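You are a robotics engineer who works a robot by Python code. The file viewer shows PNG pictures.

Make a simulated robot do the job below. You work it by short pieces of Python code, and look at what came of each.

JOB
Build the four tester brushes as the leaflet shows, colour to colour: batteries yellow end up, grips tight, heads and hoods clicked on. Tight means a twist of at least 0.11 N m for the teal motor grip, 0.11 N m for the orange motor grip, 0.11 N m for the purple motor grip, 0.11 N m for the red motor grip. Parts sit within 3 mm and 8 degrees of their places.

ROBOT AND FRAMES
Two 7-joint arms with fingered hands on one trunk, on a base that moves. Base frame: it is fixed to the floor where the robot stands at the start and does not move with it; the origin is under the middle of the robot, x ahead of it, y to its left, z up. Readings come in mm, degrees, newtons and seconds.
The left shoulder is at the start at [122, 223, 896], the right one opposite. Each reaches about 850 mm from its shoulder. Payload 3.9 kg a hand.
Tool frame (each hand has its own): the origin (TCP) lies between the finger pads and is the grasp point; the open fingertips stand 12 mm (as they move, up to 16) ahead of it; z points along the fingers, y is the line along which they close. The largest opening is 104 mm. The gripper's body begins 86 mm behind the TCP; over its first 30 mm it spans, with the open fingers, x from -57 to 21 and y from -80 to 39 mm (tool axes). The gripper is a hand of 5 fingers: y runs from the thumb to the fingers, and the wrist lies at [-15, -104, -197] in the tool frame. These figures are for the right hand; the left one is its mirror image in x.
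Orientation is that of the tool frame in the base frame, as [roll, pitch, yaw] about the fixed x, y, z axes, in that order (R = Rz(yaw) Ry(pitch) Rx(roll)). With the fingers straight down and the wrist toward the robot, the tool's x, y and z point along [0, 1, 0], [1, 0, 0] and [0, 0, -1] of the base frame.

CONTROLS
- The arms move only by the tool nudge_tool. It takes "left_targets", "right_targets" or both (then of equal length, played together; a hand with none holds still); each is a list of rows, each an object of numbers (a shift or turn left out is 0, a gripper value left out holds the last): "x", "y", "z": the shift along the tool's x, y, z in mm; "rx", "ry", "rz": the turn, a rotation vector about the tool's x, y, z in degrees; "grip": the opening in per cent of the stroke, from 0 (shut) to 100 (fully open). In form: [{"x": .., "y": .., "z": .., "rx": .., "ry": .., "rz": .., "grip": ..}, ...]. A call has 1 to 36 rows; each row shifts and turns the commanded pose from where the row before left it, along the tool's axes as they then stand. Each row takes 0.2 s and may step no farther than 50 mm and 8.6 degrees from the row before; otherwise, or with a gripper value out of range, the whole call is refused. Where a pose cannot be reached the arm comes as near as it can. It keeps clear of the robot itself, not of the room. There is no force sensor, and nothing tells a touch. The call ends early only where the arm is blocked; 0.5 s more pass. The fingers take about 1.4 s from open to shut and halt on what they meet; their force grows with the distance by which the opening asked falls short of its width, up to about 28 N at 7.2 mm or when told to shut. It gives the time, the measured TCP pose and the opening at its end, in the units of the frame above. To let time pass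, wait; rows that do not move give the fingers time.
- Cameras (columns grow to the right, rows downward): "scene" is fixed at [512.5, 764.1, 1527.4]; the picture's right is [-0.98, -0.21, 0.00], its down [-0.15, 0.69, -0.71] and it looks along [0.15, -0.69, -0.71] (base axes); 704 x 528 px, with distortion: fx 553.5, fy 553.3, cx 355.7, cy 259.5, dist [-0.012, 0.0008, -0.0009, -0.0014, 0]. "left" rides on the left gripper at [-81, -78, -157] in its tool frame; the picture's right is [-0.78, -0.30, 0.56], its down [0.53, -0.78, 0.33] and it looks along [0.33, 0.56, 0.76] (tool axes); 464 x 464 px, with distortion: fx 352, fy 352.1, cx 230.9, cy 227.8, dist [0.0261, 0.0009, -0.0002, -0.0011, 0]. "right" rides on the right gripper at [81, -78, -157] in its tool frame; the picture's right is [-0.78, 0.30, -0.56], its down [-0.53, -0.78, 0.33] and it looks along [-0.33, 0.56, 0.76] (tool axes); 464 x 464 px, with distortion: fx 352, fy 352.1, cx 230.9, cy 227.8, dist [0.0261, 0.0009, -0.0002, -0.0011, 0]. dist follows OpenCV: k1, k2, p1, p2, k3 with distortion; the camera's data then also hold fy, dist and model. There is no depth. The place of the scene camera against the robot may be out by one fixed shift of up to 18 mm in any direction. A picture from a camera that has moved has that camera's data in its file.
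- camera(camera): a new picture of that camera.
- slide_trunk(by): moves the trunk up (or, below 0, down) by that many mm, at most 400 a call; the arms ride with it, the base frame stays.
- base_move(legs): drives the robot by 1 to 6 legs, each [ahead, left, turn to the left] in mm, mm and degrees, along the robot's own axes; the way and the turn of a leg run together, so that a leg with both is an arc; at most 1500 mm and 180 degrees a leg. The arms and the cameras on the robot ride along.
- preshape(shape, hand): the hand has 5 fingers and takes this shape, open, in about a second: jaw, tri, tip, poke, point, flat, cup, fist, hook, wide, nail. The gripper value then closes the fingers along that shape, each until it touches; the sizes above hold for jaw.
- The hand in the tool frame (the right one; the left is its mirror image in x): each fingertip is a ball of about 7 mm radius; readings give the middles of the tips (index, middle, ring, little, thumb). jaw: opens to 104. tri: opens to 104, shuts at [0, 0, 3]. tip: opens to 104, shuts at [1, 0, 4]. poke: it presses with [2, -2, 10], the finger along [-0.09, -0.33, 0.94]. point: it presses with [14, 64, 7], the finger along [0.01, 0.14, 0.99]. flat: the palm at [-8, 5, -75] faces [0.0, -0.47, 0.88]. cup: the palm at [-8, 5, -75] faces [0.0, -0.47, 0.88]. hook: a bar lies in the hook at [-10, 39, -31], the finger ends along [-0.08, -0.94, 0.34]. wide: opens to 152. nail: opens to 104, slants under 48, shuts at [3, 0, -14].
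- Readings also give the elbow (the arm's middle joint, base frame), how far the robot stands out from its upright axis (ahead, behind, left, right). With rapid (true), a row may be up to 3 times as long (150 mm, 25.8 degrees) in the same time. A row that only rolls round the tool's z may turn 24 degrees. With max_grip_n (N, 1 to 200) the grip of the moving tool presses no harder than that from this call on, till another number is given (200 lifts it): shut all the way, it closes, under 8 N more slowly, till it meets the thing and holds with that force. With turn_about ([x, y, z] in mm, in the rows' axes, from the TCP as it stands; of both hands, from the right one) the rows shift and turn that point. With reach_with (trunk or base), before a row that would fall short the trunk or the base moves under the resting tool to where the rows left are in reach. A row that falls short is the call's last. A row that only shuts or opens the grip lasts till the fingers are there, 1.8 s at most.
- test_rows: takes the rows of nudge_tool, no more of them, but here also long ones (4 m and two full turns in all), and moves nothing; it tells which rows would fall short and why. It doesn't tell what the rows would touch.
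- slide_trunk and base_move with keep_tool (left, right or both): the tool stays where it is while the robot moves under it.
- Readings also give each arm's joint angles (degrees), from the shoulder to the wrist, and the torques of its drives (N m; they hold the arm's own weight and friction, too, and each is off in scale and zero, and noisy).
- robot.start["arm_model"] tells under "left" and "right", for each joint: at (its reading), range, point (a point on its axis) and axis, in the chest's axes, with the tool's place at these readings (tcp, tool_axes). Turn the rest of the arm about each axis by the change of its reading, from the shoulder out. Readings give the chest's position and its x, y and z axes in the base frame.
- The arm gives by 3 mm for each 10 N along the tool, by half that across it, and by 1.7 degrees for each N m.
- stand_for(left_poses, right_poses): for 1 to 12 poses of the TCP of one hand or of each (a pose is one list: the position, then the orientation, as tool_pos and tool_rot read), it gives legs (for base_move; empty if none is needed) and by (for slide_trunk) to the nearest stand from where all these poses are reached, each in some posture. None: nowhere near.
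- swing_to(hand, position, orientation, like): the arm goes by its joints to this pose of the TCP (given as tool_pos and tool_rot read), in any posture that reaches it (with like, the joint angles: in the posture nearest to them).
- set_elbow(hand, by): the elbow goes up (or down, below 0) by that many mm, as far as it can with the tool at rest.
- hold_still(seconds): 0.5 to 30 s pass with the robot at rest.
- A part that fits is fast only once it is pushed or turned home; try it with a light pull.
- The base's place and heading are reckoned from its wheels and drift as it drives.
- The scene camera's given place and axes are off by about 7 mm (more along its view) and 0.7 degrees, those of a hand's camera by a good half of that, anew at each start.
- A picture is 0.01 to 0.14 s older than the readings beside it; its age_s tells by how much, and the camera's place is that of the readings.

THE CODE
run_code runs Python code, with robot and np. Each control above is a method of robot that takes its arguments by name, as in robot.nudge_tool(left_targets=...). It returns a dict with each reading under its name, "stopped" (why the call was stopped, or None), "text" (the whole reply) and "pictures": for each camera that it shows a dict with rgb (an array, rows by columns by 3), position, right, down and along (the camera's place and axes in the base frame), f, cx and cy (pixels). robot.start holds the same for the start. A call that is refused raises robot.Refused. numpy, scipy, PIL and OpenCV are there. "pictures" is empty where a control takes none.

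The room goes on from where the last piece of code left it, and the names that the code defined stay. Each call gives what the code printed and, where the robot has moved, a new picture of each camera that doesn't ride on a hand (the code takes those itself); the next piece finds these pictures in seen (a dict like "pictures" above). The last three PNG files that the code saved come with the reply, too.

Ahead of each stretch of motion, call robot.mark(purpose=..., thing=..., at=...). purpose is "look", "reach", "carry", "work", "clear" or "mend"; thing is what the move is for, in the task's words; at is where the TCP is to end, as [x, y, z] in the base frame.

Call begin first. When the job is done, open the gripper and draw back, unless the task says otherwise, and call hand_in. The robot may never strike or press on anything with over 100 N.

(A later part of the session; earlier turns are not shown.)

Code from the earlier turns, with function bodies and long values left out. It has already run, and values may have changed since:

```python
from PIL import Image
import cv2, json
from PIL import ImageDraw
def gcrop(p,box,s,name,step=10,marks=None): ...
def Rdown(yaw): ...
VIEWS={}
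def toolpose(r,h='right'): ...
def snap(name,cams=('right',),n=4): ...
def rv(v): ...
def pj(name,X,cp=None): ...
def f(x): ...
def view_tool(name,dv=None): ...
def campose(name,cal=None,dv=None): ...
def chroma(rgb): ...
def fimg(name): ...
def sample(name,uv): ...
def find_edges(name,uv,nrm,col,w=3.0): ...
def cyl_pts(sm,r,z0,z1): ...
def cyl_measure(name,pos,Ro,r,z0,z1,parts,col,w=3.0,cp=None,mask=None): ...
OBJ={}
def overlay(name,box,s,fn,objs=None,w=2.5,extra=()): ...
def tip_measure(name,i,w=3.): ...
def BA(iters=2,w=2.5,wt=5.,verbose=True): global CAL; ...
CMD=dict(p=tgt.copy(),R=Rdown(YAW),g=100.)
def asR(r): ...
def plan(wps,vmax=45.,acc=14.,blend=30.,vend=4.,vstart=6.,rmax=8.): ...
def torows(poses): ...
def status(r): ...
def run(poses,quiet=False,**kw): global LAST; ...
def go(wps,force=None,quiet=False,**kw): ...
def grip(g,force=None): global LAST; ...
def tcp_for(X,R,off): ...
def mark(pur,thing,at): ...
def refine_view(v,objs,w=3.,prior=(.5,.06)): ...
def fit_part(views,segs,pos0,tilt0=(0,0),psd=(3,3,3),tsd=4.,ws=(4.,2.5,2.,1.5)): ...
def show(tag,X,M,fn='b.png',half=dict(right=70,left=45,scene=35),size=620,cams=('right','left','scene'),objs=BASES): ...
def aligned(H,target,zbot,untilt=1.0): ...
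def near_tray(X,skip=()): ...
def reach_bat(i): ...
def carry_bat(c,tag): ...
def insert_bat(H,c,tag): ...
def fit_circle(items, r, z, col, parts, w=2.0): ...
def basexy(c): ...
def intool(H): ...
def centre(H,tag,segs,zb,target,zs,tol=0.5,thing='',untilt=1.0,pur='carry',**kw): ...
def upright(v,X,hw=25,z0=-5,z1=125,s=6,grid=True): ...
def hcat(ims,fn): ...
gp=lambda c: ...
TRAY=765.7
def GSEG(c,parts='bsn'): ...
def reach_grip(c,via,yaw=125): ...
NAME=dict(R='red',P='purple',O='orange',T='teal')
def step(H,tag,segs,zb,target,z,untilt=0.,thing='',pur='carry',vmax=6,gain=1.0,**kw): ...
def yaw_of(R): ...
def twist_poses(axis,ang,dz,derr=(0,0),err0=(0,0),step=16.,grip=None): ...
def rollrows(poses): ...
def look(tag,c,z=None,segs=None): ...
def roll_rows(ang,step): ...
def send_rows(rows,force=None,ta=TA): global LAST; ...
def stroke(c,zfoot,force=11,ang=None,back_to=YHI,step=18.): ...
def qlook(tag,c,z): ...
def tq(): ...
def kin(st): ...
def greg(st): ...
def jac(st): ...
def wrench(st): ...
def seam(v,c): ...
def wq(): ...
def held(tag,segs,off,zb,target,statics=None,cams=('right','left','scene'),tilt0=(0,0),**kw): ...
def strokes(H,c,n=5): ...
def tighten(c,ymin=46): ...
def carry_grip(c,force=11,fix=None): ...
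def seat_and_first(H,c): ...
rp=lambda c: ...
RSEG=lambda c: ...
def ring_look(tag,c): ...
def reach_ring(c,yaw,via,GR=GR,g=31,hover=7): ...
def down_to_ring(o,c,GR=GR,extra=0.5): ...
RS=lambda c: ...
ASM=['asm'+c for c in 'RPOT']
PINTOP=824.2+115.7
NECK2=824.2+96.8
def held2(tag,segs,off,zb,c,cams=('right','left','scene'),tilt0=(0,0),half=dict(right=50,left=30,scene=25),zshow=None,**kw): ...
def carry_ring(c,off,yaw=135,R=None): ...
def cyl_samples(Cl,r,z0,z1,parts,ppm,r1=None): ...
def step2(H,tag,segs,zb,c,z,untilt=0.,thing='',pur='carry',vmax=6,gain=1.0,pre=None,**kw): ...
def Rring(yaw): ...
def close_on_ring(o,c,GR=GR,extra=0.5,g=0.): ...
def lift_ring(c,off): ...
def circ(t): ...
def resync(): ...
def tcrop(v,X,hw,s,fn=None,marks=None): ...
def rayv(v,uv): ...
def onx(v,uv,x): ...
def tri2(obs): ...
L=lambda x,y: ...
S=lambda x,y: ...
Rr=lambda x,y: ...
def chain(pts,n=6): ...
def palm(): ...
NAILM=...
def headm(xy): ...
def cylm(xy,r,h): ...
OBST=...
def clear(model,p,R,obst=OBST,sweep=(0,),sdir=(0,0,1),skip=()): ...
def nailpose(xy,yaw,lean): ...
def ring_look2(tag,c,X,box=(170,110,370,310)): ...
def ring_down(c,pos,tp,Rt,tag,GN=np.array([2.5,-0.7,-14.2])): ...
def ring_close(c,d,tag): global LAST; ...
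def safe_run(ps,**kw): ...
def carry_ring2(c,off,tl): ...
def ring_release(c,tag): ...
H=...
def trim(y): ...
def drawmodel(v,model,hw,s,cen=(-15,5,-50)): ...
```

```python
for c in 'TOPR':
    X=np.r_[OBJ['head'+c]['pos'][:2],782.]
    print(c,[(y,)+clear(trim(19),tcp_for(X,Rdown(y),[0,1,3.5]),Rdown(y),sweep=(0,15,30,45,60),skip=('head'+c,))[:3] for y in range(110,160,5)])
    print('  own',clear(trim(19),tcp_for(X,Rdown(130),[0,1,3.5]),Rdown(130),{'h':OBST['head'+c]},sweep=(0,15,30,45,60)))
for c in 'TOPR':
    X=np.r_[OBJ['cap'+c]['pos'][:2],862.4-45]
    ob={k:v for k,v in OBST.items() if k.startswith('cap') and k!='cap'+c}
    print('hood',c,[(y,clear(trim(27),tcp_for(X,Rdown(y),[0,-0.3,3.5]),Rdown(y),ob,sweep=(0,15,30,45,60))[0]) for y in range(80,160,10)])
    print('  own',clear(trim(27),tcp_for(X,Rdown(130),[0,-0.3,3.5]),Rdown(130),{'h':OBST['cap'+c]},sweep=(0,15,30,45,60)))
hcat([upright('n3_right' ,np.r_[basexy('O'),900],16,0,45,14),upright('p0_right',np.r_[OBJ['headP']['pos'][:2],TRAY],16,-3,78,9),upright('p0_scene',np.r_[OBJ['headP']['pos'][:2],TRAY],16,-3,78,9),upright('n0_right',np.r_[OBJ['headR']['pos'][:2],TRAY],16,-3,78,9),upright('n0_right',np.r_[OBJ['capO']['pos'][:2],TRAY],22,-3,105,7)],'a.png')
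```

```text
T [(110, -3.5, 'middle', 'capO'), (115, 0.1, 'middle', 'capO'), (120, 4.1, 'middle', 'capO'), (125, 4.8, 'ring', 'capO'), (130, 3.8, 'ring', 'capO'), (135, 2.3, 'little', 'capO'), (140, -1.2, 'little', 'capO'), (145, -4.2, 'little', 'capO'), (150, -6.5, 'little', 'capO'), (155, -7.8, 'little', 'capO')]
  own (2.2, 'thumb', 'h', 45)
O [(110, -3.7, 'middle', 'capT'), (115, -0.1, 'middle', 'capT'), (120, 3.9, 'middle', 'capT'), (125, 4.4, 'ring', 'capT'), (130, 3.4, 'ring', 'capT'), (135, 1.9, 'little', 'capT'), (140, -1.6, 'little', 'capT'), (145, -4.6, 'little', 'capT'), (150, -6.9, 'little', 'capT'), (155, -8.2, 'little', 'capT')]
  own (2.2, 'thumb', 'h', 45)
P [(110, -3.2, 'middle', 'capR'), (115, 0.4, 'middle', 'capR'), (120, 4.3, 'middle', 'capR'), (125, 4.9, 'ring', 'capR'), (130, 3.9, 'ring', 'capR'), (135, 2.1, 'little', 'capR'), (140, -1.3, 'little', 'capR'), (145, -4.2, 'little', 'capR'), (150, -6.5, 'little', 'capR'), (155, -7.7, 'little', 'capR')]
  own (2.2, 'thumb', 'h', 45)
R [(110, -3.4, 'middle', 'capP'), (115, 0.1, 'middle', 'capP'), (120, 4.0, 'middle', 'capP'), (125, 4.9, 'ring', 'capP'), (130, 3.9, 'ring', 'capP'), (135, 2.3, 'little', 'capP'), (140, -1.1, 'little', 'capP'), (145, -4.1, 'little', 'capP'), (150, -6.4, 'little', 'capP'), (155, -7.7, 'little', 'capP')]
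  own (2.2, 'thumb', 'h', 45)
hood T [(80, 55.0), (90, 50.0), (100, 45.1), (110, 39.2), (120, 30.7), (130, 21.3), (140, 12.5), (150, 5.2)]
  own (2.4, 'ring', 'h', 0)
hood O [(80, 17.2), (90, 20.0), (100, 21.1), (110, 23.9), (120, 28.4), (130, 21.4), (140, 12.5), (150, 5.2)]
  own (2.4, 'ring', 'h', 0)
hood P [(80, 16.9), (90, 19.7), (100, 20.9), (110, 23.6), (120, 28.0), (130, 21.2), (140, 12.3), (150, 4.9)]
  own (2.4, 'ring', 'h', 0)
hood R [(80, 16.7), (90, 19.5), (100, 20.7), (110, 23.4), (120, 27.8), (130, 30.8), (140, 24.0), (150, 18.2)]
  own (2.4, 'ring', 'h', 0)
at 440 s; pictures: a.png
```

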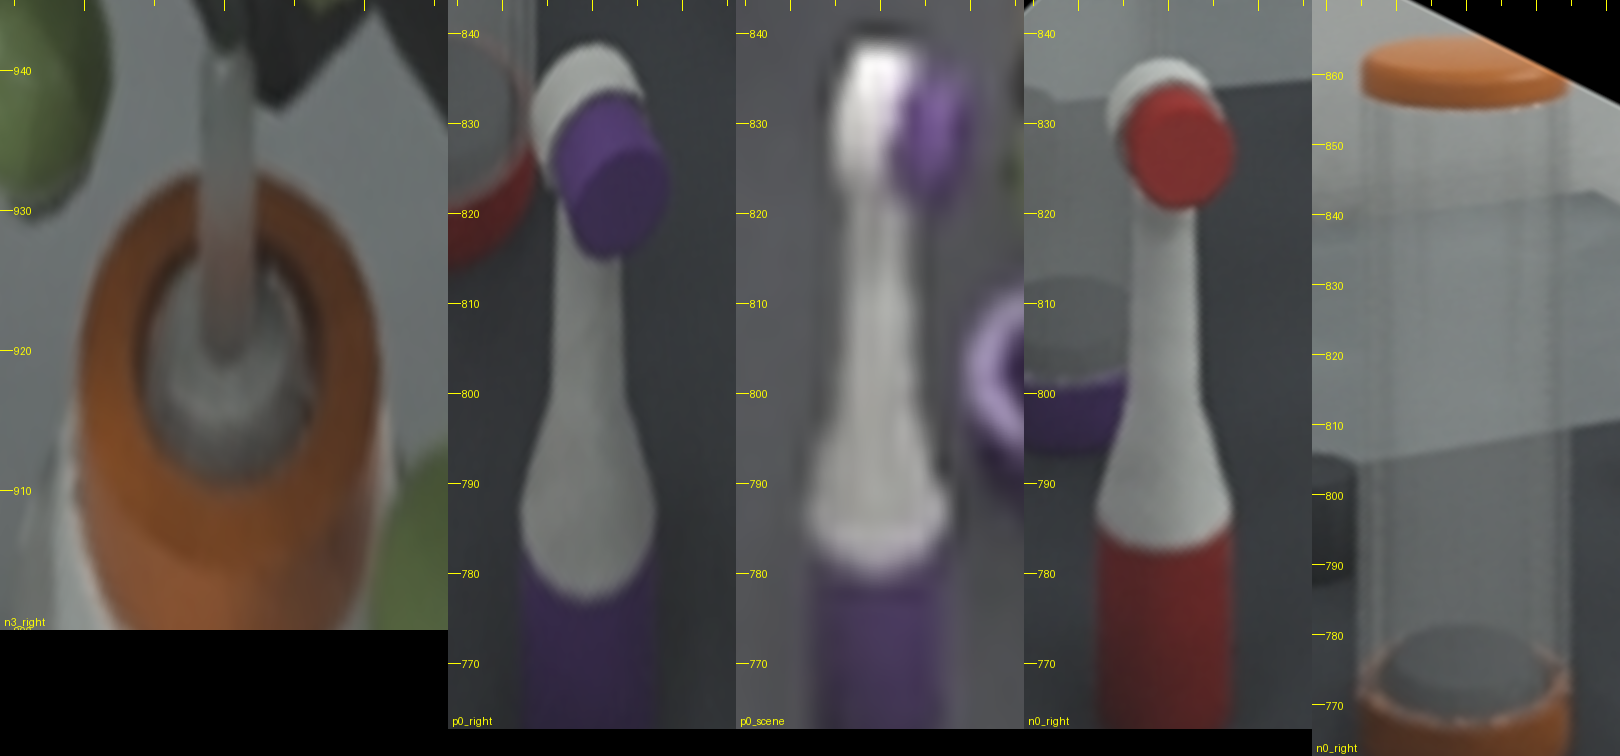

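```python
def midline(v,X,r,z0,z1,Ro=np.eye(3),w=1.6,s=8):
    """side offset (mm) of a silhouette's middle from the axis through X, seen in view v; averaged along z0..z1"""
    C=campose(v)[1]; ax=Ro[:,2]; d=np.array(X)+ax*(z0+z1)/2-C; dist=np.linalg.norm(d); a=np.cross(d,ax); a/=np.linalg.norm(a)
    xs=np.arange(-r-w-2.5,r+w+2.5,1/s); zs=np.linspace(z0,z1,max(6,int((z1-z0)*2)))
    Pp=np.array(X,float)[None,None]+xs[None,:,None]*a+zs[:,None,None]*ax
    uv=pj(v,Pp.reshape(-1,3)).reshape(len(zs),len(xs),2).astype(np.float32)
    im=cv2.remap(VIEWS[v]['rgb'].astype(np.float32),uv[...,0],uv[...,1],cv2.INTER_CUBIC).mean(0)
    g=np.linalg.norm(np.gradient(im,axis=0),axis=1)*s; out=[]
    for sg in (-1,1):
        m=np.abs(xs-sg*r)<=w; i=np.where(m)[0][np.argmax(g[m])]
        lo=i;hi=i
        while lo>0 and g[lo-1]>.7*g[i] and g[lo-1]<=g[lo]: lo-=1
        while hi<len(g)-1 and g[hi+1]>.7*g[i] and g[hi+1]<=g[hi]: hi+=1
        ww=g[lo:hi+1]-.7*g[i]; out.append(((xs[lo:hi+1]*ww).sum()/ww.sum(),g[i]))
    return (out[0][0]+out[1][0])/2,(out[1][0]-out[0][0])/2,min(out[0][1],out[1][1]),a
for c,tags in dict(T=['rTh','rTm','rOh','rPh'],O=['rOh','rOj','n3','rPh','rRh'],P=['rPh','rPk','rPr','rRh','rOh'],R=['rRh','rRj','rRr','rPh','rOh']).items():
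    for t in tags:
        s=c+' '+t
        for cam in ('left','scene','right'):
            v=t+'_'+cam; X=np.r_[basexy(c),0]
            if cam=='right' and t[1]!=c and t!='n3': continue
            m=midline(v,X,1.7,929,936,w=1.4); m2=midline(v,X,14.5,885,899,w=2); m3=midline(v,X,14.5,850,876,w=2)
            s+=' | %s pin %.2f r%.1f g%d col %.2f r%.1f grip %.2f a(%.2f,%.2f)'%(cam[0],m[0],m[1],m[2],m2[0],m2[1],m3[0],*m[3][:2])
        print(s)
```

```text
T rTh | l pin -0.22 r1.9 g86 col 0.20 r14.7 grip -0.07 a(-0.43,-0.90) | s pin 0.23 r2.5 g11 col 0.40 r14.3 grip -0.71 a(-0.92,-0.40) | r pin -0.21 r1.4 g10 col -0.02 r15.2 grip -1.20 a(-0.02,-1.00)
T rTm | l pin -0.27 r1.9 g96 col 0.08 r14.9 grip -0.08 a(-0.43,-0.90) | s pin -0.55 r1.9 g30 col 0.13 r13.0 grip -0.68 a(-0.92,-0.40) | r pin -0.04 r2.0 g32 col -0.39 r14.8 grip -0.87 a(-0.02,-1.00)
T rOh | l pin -0.14 r2.0 g88 col 0.09 r14.9 grip -0.06 a(-0.43,-0.90) | s pin -1.08 r1.8 g14 col 0.36 r14.4 grip -0.51 a(-0.92,-0.40)
T rPh | l pin 0.05 r1.8 g67 col 0.20 r14.9 grip -0.05 a(-0.43,-0.90) | s pin -1.16 r1.8 g15 col 0.01 r14.9 grip -0.48 a(-0.92,-0.40)
O rOh | l pin -0.36 r2.1 g76 col 0.66 r15.6 grip -0.16 a(-0.59,-0.80) | s pin -0.55 r2.1 g16 col 0.14 r15.0 grip 0.03 a(-0.95,-0.30) | r pin 0.73 r2.0 g6 col -0.03 r15.2 grip 0.10 a(0.02,-1.00)
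O rOj | l pin -0.37 r2.0 g75 col 0.75 r15.7 grip -0.17 a(-0.59,-0.80) | s pin -0.14 r2.1 g17 col 0.50 r14.7 grip 0.00 a(-0.95,-0.30) | r pin -0.21 r2.0 g14 col 0.44 r15.6 grip 0.22 a(-0.00,-1.00)
O n3 | l pin -0.07 r1.8 g22 col 0.65 r15.6 grip -0.18 a(-0.59,-0.80) | s pin 0.51 r1.0 g22 col 0.10 r15.1 grip 0.01 a(-0.95,-0.30) | r pin 0.16 r2.1 g14 col -0.85 r14.2 grip 0.29 a(0.00,-1.00)
O rPh | l pin -0.32 r2.0 g85 col 0.58 r15.6 grip -0.16 a(-0.59,-0.80) | s pin -0.33 r1.9 g23 col -0.13 r14.9 grip -0.27 a(-0.95,-0.30)
O rRh | l pin -0.22 r1.9 g56 col 0.64 r15.6 grip -0.17 a(-0.59,-0.80) | s pin -0.19 r1.9 g31 col -0.18 r15.0 grip -0.27 a(-0.95,-0.30)
P rPh | l pin -0.24 r1.9 g70 col -0.59 r14.2 grip -0.21 a(-0.71,-0.70) | s pin -0.47 r1.7 g43 col 0.01 r15.0 grip -0.89 a(-0.97,-0.23) | r pin -0.39 r2.5 g7 col -0.04 r15.2 grip 0.02 a(0.04,-1.00)
P rPk | l pin -0.38 r2.0 g98 col -0.60 r14.2 grip -0.24 a(-0.71,-0.70) | s pin 0.42 r2.6 g32 col 0.44 r14.6 grip -0.87 a(-0.97,-0.23) | r pin 0.00 r2.0 g38 col -0.07 r15.1 grip 0.05 a(-0.14,-0.99)
P rPr | l pin 0.39 r1.3 g43 col -0.66 r14.2 grip -0.22 a(-0.71,-0.70) | s pin -0.32 r1.7 g44 col 0.36 r14.7 grip 0.04 a(-0.97,-0.23) | r pin 0.01 r2.1 g36 col -0.03 r15.2 grip 0.21 a(-0.14,-0.99)
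P rRh | l pin -0.35 r1.9 g36 col -0.59 r14.1 grip -0.18 a(-0.71,-0.70) | s pin 0.48 r2.4 g28 col 0.06 r14.9 grip -0.37 a(-0.97,-0.23)
P rOh | l pin -0.35 r2.0 g41 col -0.58 r14.3 grip -0.23 a(-0.71,-0.70) | s pin 0.03 r0.5 g3 col -0.32 r14.4 grip -1.13 a(-0.97,-0.23)
R rRh | l pin -0.31 r1.9 g75 col -0.53 r14.2 grip -0.16 a(-0.79,-0.61) | s pin -0.28 r2.8 g7 col -0.18 r15.2 grip -0.55 a(-0.98,-0.18) | r pin 1.03 r1.9 g5 col 0.13 r15.2 grip 0.08 a(-0.04,-1.00)
R rRj | l pin -0.28 r1.9 g81 col -0.55 r14.2 grip -0.17 a(-0.79,-0.61) | s pin 0.82 r1.6 g31 col -0.06 r15.1 grip -0.54 a(-0.98,-0.18) | r pin 0.04 r1.9 g30 col 0.09 r15.2 grip 0.06 a(-0.04,-1.00)
R rRr | l pin -0.58 r2.3 g25 col -0.53 r14.3 grip -0.14 a(-0.79,-0.61) | s pin 0.51 r1.7 g25 col -0.08 r15.1 grip -0.55 a(-0.98,-0.18) | r pin -0.01 r1.9 g27 col -0.82 r14.3 grip 0.08 a(-0.04,-1.00)
R rPh | l pin -0.44 r1.8 g47 col -0.45 r14.4 grip -0.19 a(-0.79,-0.61) | s pin 0.44 r2.6 g0 col 0.44 r15.8 grip -0.16 a(-0.98,-0.18)
R rOh | l pin -0.28 r1.9 g55 col -0.60 r14.3 grip -0.21 a(-0.79,-0.61) | s pin -0.50 r0.9 g6 col -0.47 r15.5 grip -1.19 a(-0.98,-0.18)
at 440 s; pictures: none, as the robot has not moved
```

```python
PINOFF=np.array([0.4,0.05])
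HS=lambda c:[(7.25,-21.6,0,'bsn',c),(3.8,15,30,'s','W',('right','left'))]
GH=np.array([0,2.0,0.0])   # head's colour boundary in the tool frame: fingertip middles 3.7 mm below it
YH=124
def head_tcp(c,dy=0.): return tcp_for(np.r_[OBJ['head'+c]['pos'][:2],787.4],Rdown(YH),GH+[0,dy,0])
p0=CMD['p'].copy(); t=head_tcp('T',1.); h=np.r_[t[:2]+[1.0,0.6],855]
mark('clear','red ring',[p0[0],p0[1]-25,972])
safe_run(plan([([p0[0],p0[1],968],),([p0[0]+3,p0[1]-40,972],Rdown(130))],blend=[16],vmax=30,acc=10,vstart=5,vend=8))
mark('reach','teal head',h)
LAST=robot.preshape(shape='tri',hand='right'); CMD['g']=100.
ps=plan([([640,-40,965],Rdown(YH),26),([h[0],h[1],930],None,26),(h,None,26)],blend=[50,45],vmax=44,acc=9,vstart=8,vend=3)
safe_run(ps,max_grip_n=28); print(LAST['right_fingertips'])
def head_look(tag,c,X=None,box=(150,200,330,380)):
    snap(tag,('right','scene')); tp,Rt=view_tool(tag+'_right'); X=OBJ['head'+c]['pos'] if X is None else X
    pos,tl,M=fit_part([tag+'_right'],HS(c),np.r_[X[:2],787.4],psd=(3,3,.3),tsd=.2)
    T=np.array(LAST['right_fingertips'])@Rt.T+tp
    print('head',pos,'vs map',pos-X,'in tool',Rt.T@(pos-tp),'tp-cmd',tp-CMD['p']); wq()
    u=pj(tag+'_scene',X+[0,0,45])[0].round().astype(int)
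    hcat([overlay(tag+'_right',box,760/(box[2]-box[0]),None,objs=[],extra=M),gcrop(VIEWS[tag+'_scene'],(u[0]-55,u[1]-60,u[0]+55,u[1]+40),7.6,None)],'b.png')
    return pos,tp,Rt
pos,tp,Rt=head_look('hTa','T',box=(130,170,350,390))
```

```text
t 442.6 pos [617.7 133.7 969.8] err [ 0.28 -0.29 -2.2 ] rot err [-0.13  0.15  0.1 ] open 31.1 stopped None
t 447.0 pos [ 649.9 -154.9  852.1] err [-1.76 -2.12 -2.9 ] rot err [0.08 0.06 0.1 ] open 26.9 stopped None
[[8.4, 19.5, 3.4], [-8.3, 21.2, 3.8], [-24.8, -7.2, -56.1], [-35.1, -8.0, -62.2], [-0.4, -21.5, 3.0]]
fit med 0.07 sd [0.17 0.06 0.3  0.13 0.18] n [('r', 51), ('r', 11)]
head [ 653.35 -151.33  787.42] vs map [ 0.21  0.37 -0.07] in tool [ 0.58  3.77 64.83] tp-cmd [-1.07 -1.28 -2.76]
   yaw 124 res [ 0.03 -0.07 -0.08  0.03] F [-1.31 -0.12  1.13] M [-0.16 -0.08 -0.14] tips [[8.4, 19.5, 3.4], [-8.3, 21.2, 3.8], [-0.4, -21.5, 3.0]]
at 447 s; pictures: scene, b.png
```

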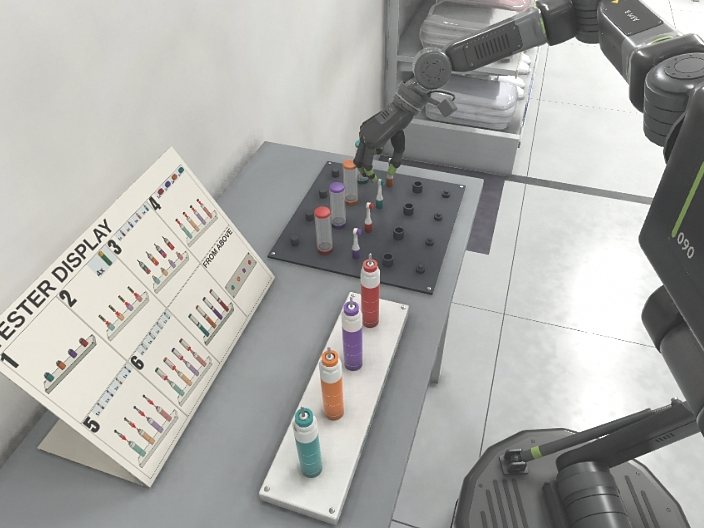

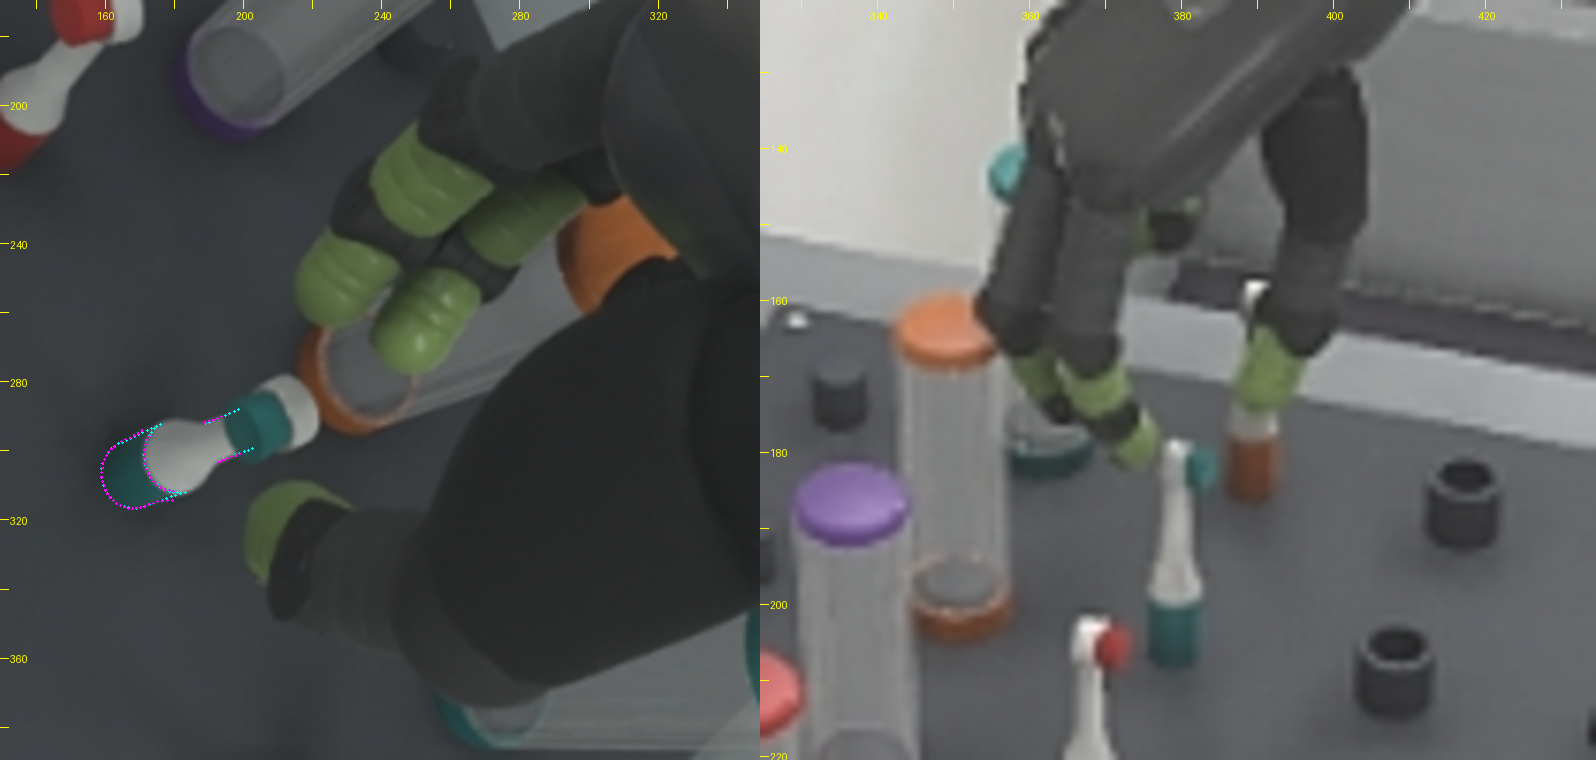

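```python
def head_down(c,pos,tp,Rt,tag):
    OBJ['head'+c]['pos']=pos.copy()
    p=CMD['p']+pos-(tp+Rt@np.array([0,2.6,0.])); p[2]=788.3
    p1=CMD['p']+pos-(tp+Rt@np.array([0,3.3,0.])); p1[2]=835
    mark('reach',NAME[c]+' head',p); go([(p1,),(p,)],vmax=16,acc=4,vstart=4,vend=2,blend=10); print(LAST['right_fingertips'])
    return head_look(tag,c,box=(170,215,320,365))
pos,tp,Rt=head_down('T',pos,tp,Rt,'hTb')
```

```text
t 448.7 pos [ 651.2 -151.5  786.7] err [-1.07  0.   -1.6 ] rot err [0.08 0.06 0.  ] open 27.3 stopped None
[[8.4, 19.5, 3.4], [-8.3, 21.2, 3.8], [-24.8, -7.2, -56.1], [-35.1, -8.0, -62.2], [-0.4, -21.5, 3.0]]
fit med 0.16 sd [0.22 0.06 0.29 0.12 0.2 ] n [('r', 24), ('r', 25)]
head [ 652.33 -151.43  787.42] vs map [-1.02 -0.1  -0.  ] in tool [-1.02  1.28 -0.68] tp-cmd [-1.56  0.2  -1.56]
   yaw 124 res [-0.19 -0.07  0.09  0.02] F [ 0.46 -0.03 -1.07] M [-0.06 -0.05 -0.09] tips [[8.4, 19.5, 3.4], [-8.3, 21.2, 3.8], [-0.4, -21.5, 3.0]]
at 449 s; pictures: scene, b.png
```

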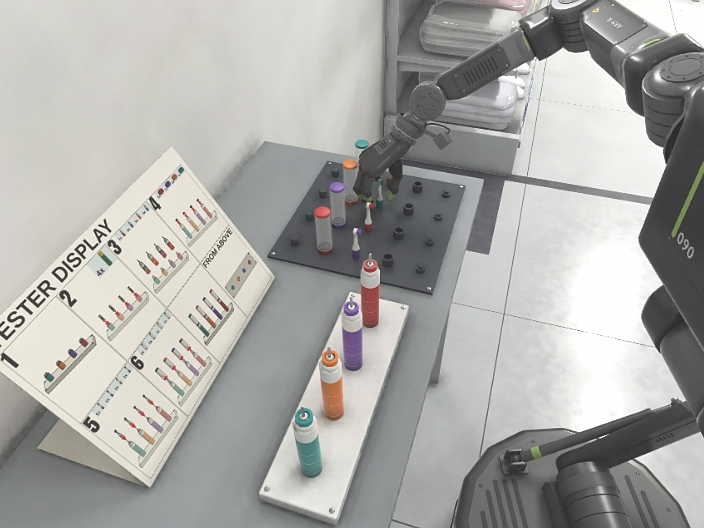

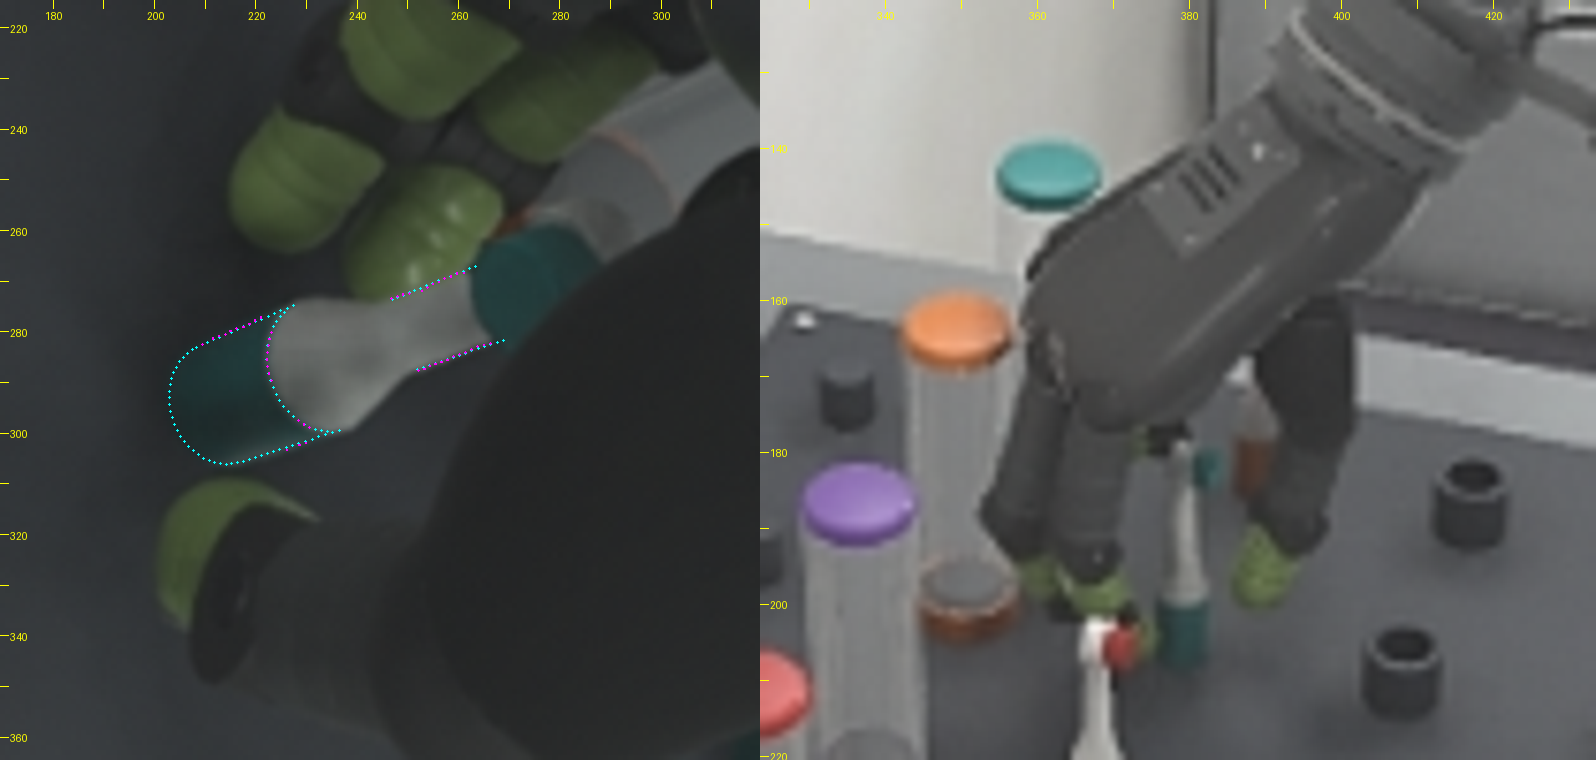

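```python
def head_fit(tag,c,X,tilt0=(0,0),fn='b.png',cams=('right','scene')):
    snap(tag,cams); tp,Rt=view_tool(tag+'_right')
    pos,tl,M=fit_part([tag+'_'+k for k in cams],HS(c),X,tilt0,psd=(2,2,1.5),tsd=3)
    o=Rt.T@(pos-tp); print('head',pos,'tilt',tl,'in tool',o)
    show(tag,pos+[0,0,10],M,half=dict(right=65,scene=35),cams=cams,objs=[],fn=fn)
    return o,tl,pos
def head_close(c,pos,tp,Rt,tag,force=10):
    global LAST
    d=pos-(tp+Rt@np.array([0,1.9,0.])); d[2]=0; p=CMD['p']+d*.9; mark('reach',NAME[c]+' head',p)
    rows=(torows([(p,CMD['R'],CMD['g'])]) if np.linalg.norm(d)>.5 else [])+[{'grip':0.}]
    if len(rows)==1: p=CMD['p']
    LAST=robot.nudge_tool(right_targets=rows,max_grip_n=force); CMD['p']=p; CMD['g']=0.; status(LAST); wq()
    return head_fit(tag,c,pos)
o,tl,pos=head_close('T',pos,tp,Rt,'hTc')
```

```text
t 450.2 pos [ 651.5 -153.6  788.4] err [-0.81 -1.02  0.1 ] rot err [0.08 0.06 0.  ] open 7.0 stopped None
   yaw 124 res [-0.18  0.04  0.05 -0.03] F [ 0.64 -0.42 -1.28] M [ 0.2  -0.03  0.1 ] tips [[9.4, 10.6, 4.3], [-9.1, 11.7, 3.8], [-0.1, -9.5, 2.5]]
fit med 0.12 sd [0.33 0.27 0.6  0.61 0.99] n [('r', 6), ('r', 29), ('s', 8)]
head [ 652.82 -152.51  787.07] tilt [-0.67  1.44] in tool [-0.1   2.68 -0.5 ]
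at 450 s; pictures: scene, b.png
```

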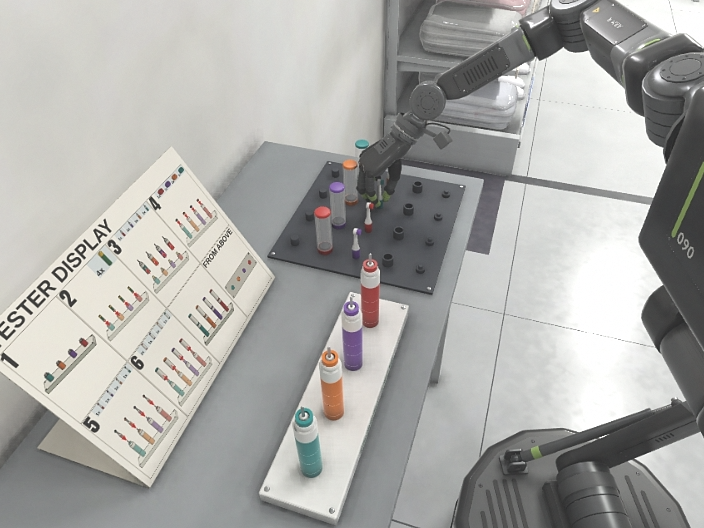

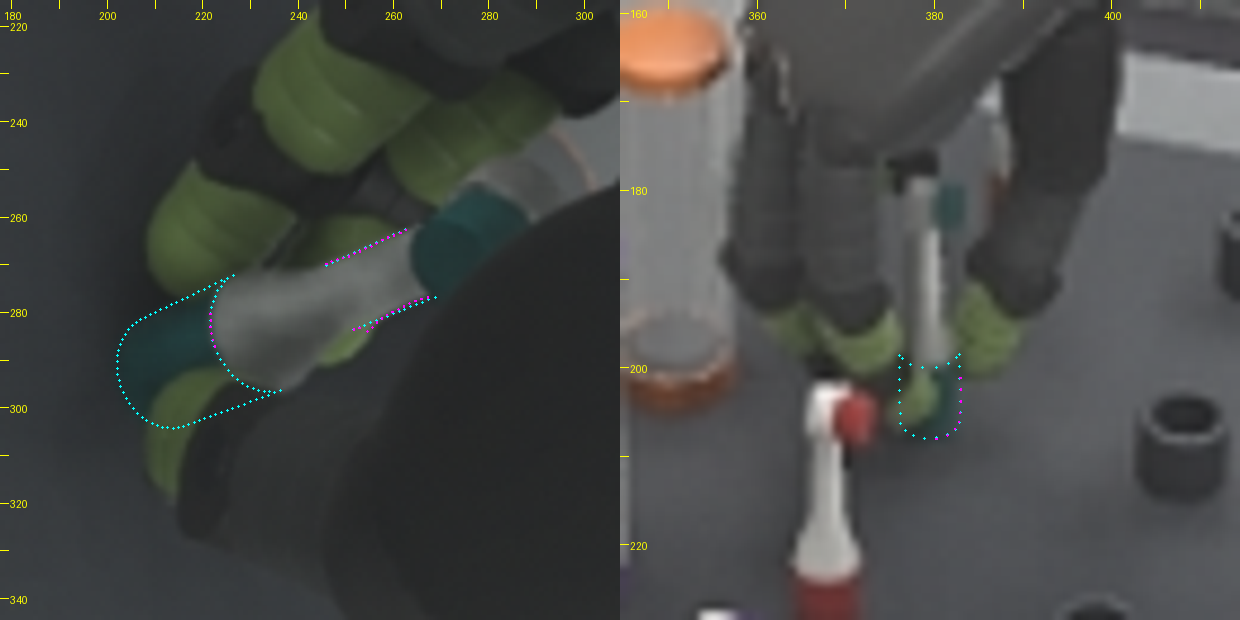

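```python
def head_lift(c,o,tag):
    p=CMD['p']+[0,0,28]; mark('carry',NAME[c]+' head',p); go([(p,)],vmax=8,acc=2.5,vstart=2.5,vend=4); wq()
    tp,Rt=toolpose(LAST,'right')
    return head_fit(tag,c,tp+Rt@o,fn='a.png')
o,tl,pos=head_lift('T',o,'hTd')
gcrop(VIEWS['hTd_right'],(140,240,280,380),6,'b.png');
```

```text
t 451.6 pos [ 650.2 -153.9  815.2] err [-2.11 -1.32 -1.1 ] rot err [0.03 0.14 0.  ] open 7.2 stopped None
   yaw 124 res [ 0.09 -0.01 -0.05 -0.  ] F [-0.94 -0.08  0.99] M [-0.06 -0.06 -0.03] tips [[8.5, 9.8, 4.2], [-8.7, 10.9, 2.3], [-0.1, -9.5, 2.5]]
fit med 0.07 sd [0.28 0.07 0.4  0.13 0.43] n [('r', 38), ('r', 22), ('s', 10)]
head [ 652.49 -152.21  814.81] tilt [-2.19  1.24] in tool [-0.22  3.08 -0.25]
at 452 s; pictures: scene, a.png, b.png
```

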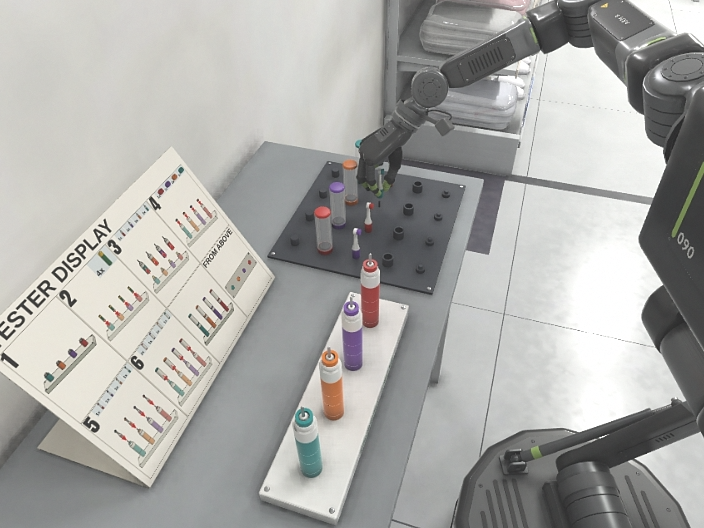

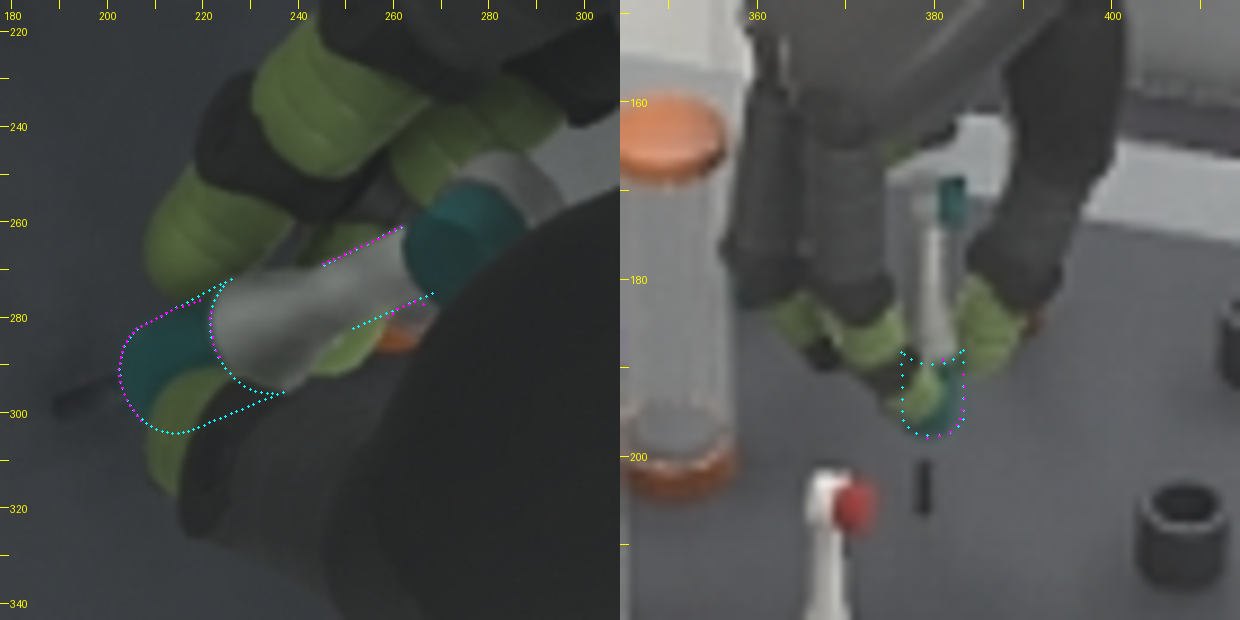

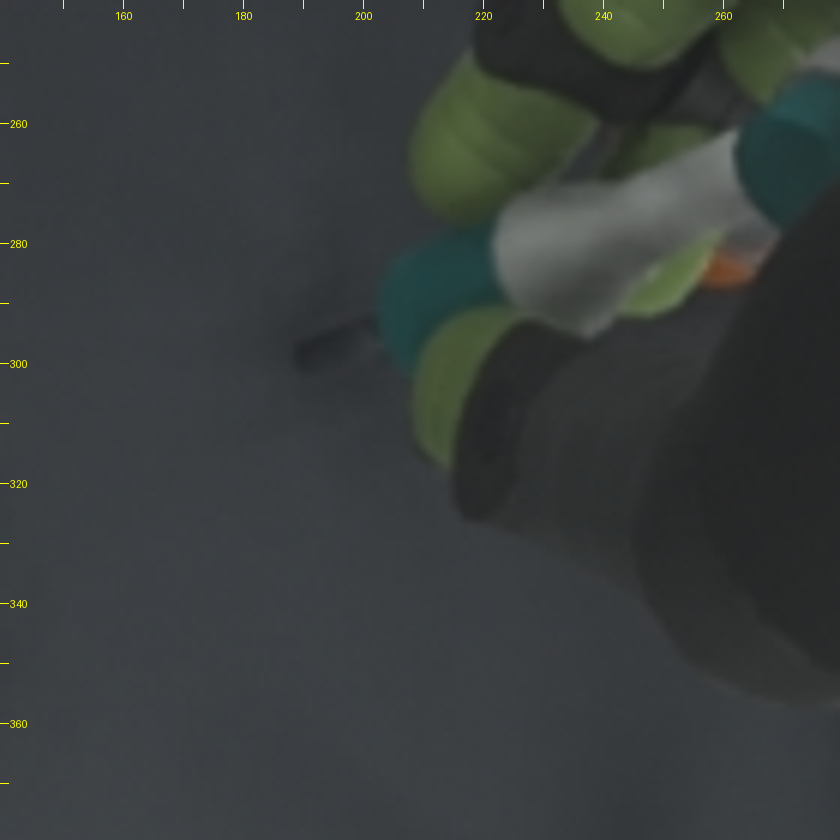

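```python
def axis(c): return basexy(c)+PINOFF
def held3(tag,segs,off,zb,c,tilt0=(0,0),cams=('right','left','scene'),half=dict(right=62,left=42,scene=30),zshow=12,**kw):
    vs=[tag+'_'+k for k in cams]; target=axis(c)
    for v in vs: refine_view(v,['asm'+c] if v.endswith('right') else ASM)
    tp,Rt=view_tool(tag+'_right')
    pos,tl,M=fit_part(vs,segs,tp+Rt@np.array(off,float),tilt0,**kw)
    Ro=rv([*tl,0]); bot=pos+Ro@np.array([0,0,zb])
    print('tcp',tp,'cmd err',tp-CMD['p'],'| ref',pos,'in tool',Rt.T@(pos-tp),'tilt',tl,'| bottom',bot,'OFF',bot[:2]-target)
    for v in vs:
        a=np.array([np.r_[target,z] for z in np.linspace(NECK2,PINTOP,8)]); M=M+[dict(v=v,all=pj(v,a),e=[])]
    show(tag,bot+[0,0,zshow],M,half=half,objs=['asm'+c])
    return dict(pos=pos,tilt=tl,bot=bot,tp=tp,Rt=Rt,M=M,tag=tag)
def step3(H,tag,segs,zb,c,z,untilt=0.,thing='',pur='carry',vmax=5,gain=1.0,pre=None,force=None,**kw):
    tg=H['bot'][:2]+gain*(axis(c)-H['bot'][:2])
    p,R=aligned(H,tg,z,untilt); mark(pur,thing,p); w=[(p,R)]
    if pre is not None: w=[aligned(H,tg,pre,untilt)]+w
    go(w,vmax=vmax,acc=2.5,vstart=2,vend=1.5,rmax=2.5,blend=2,force=force)
    snap(tag,('right','left','scene')); wq()
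    return held3(tag,segs,intool(H),zb,c,tilt0=H['tilt']*(1-untilt),**kw)
def carry_head(c,o,tl,zc=990):
    R=rv([-tl[0],-tl[1],0])@CMD['R']; p0=CMD['p'].copy()
    h=tcp_for(np.r_[axis(c),PINTOP+7+21.6],R,o)+[1.5,1.2,1.3]
    mark('carry',NAME[c]+' head',h)
    ps=plan([([p0[0],p0[1],905],),([625,max(p0[1]+70,40),zc],R),([h[0],h[1],zc],R),(h,)],blend=[28,50,14],vmax=46,acc=10,vstart=5,vend=3)
    safe_run(ps); tag='h%sh'%c; snap(tag,('right','left','scene')); wq()
    return held3(tag,HS(c),o,-21.6,c,psd=(2,2,1.5),tsd=3)
H=carry_head('T',o,tl)
```

```text
t 456.7 pos [638.  440.3 969.2] err [-1.74 -2.75 -0.23] rot err [ 0.06 -0.13  0.08] open 6.0 stopped None
   yaw 124 res [ 0.05  0.1   0.   -0.04] F [-0.05 -0.28  0.26] M [-0.    0.09  0.09] tips [[8.5, 9.8, 4.2], [-8.7, 10.9, 2.3], [-0.1, -9.5, 2.5]]
fit med 0.18 sd [0.12 0.05 0.15 0.13 0.34] n [('r', 33), ('r', 21), ('l', 30), ('l', 12), ('s', 12)]
tcp [638.4  440.63 969.07] cmd err [-1.34 -2.41 -0.36] | ref [640.65 442.28 970.09] in tool [ 0.13  2.82 -0.9 ] tilt [-0.21 -1.2 ] | bottom [641.1  442.2  948.49] OFF [ 0.18 -1.18]
at 457 s; pictures: scene, b.png
```

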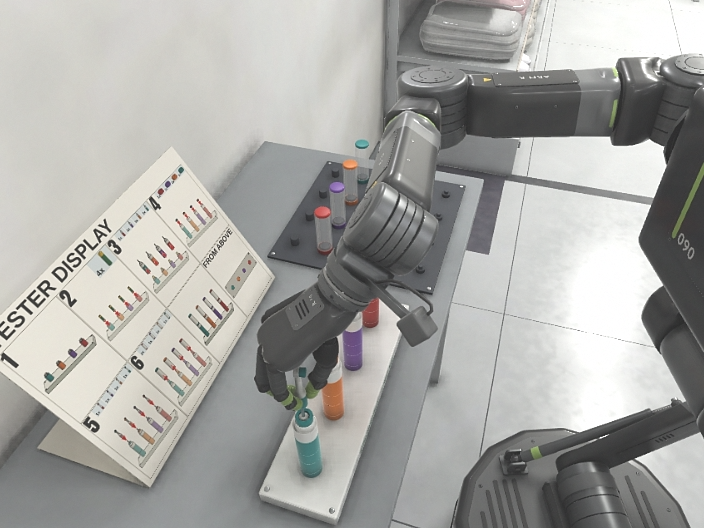

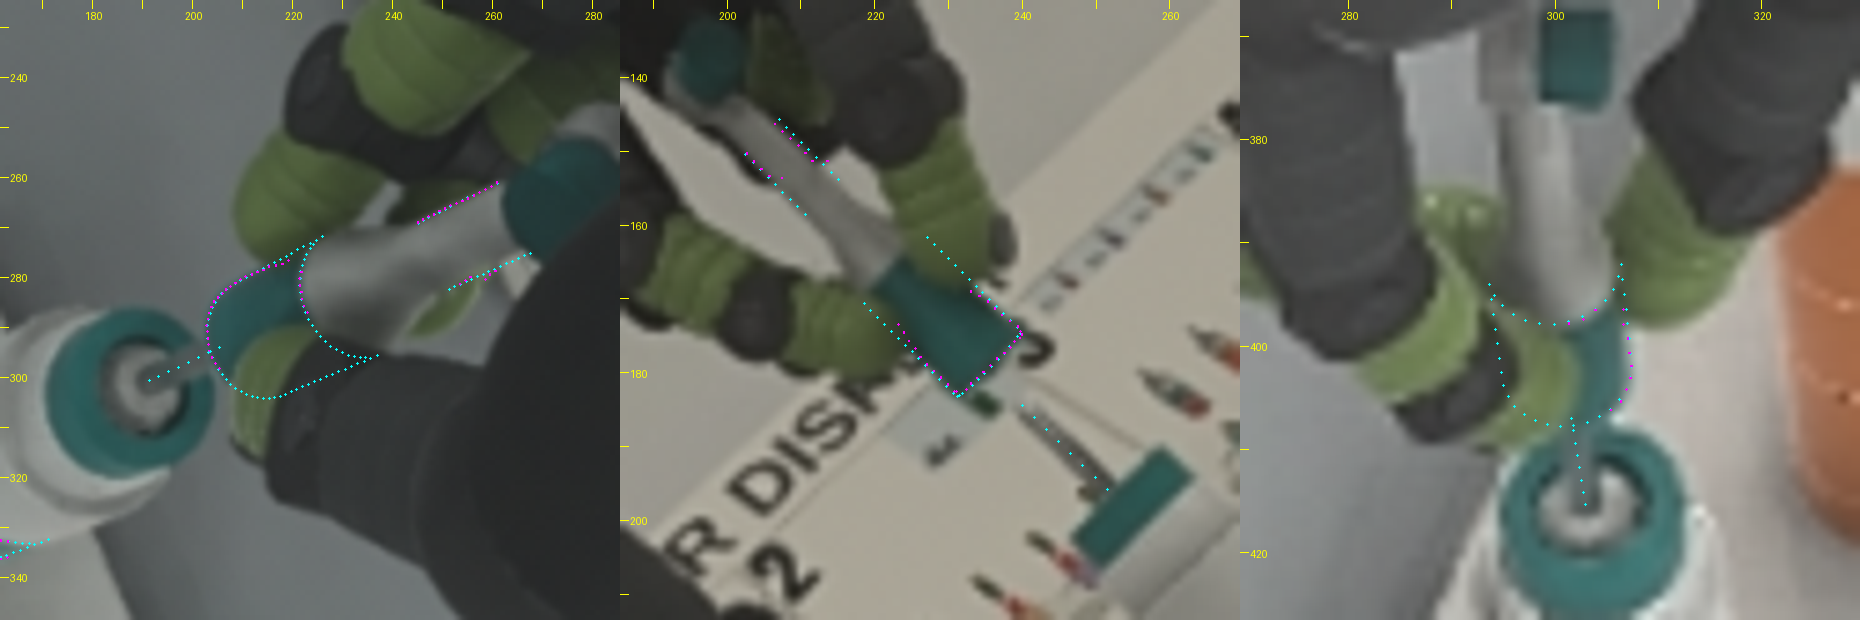

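```python
HS=lambda c:[(7.25,-21.6,0,'bsn',c),(3.85,14,30,'s','*')]
H=held3('hTh',HS('T'),intool(H),-21.6,'T',psd=(2,2,1.5),tsd=3)
def axcheck(H,c,zs=((-20.5,-15.5,7.25),(14,22,4.0),(22,31,3.6)),pin=(924,936)):
    Ro=rv([*H['tilt'],0])
    for cam in ('right','left','scene'):
        v=H['tag']+'_'+cam; s=cam
        for z0,z1,r in zs:
            m=midline(v,H['pos'],r,z0,z1,Ro,w=1.3); s+=' | z%d: %.2f r%.1f g%d'%((z0+z1)/2,*m[:3])
        m=midline(v,np.r_[axis(c),0],1.85,*pin,w=1.2); print(s,'| pin %.2f r%.1f g%d'%m[:3],'a',m[3][:2])
axcheck(H,'T')
X=np.r_[axis('T'),940]
hcat([upright('hTh_'+k,X,18,-28,85,8) for k in ('right','left','scene')],'a.png')
```

```text
fit med 0.24 sd [0.08 0.05 0.16 0.14 0.21] n [('r', 34), ('r', 30), ('l', 30), ('l', 19), ('s', 12), ('s', 12)]
tcp [638.4  440.63 969.07] cmd err [-1.34 -2.41 -0.36] | ref [641.05 442.24 969.76] in tool [-0.13  3.12 -0.57] tilt [-0.25 -0.25] | bottom [641.15 442.15 948.16] OFF [ 0.23 -1.23]
right | z-18: -0.21 r7.2 g12 | z18: -0.05 r3.8 g21 | z26: -0.20 r3.5 g55 | pin -0.19 r2.9 g19 a [-0.1  -0.99]
left | z-18: -0.19 r7.4 g70 | z18: -0.22 r3.8 g19 | z26: -0.68 r4.1 g73 | pin 0.15 r1.9 g86 a [-0.43 -0.9 ]
scene | z-18: 0.14 r6.7 g11 | z18: -0.10 r3.8 g43 | z26: 0.03 r3.7 g47 | pin 0.22 r2.1 g12 a [-0.92 -0.4 ]
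at 457 s; pictures: b.png, a.png
```

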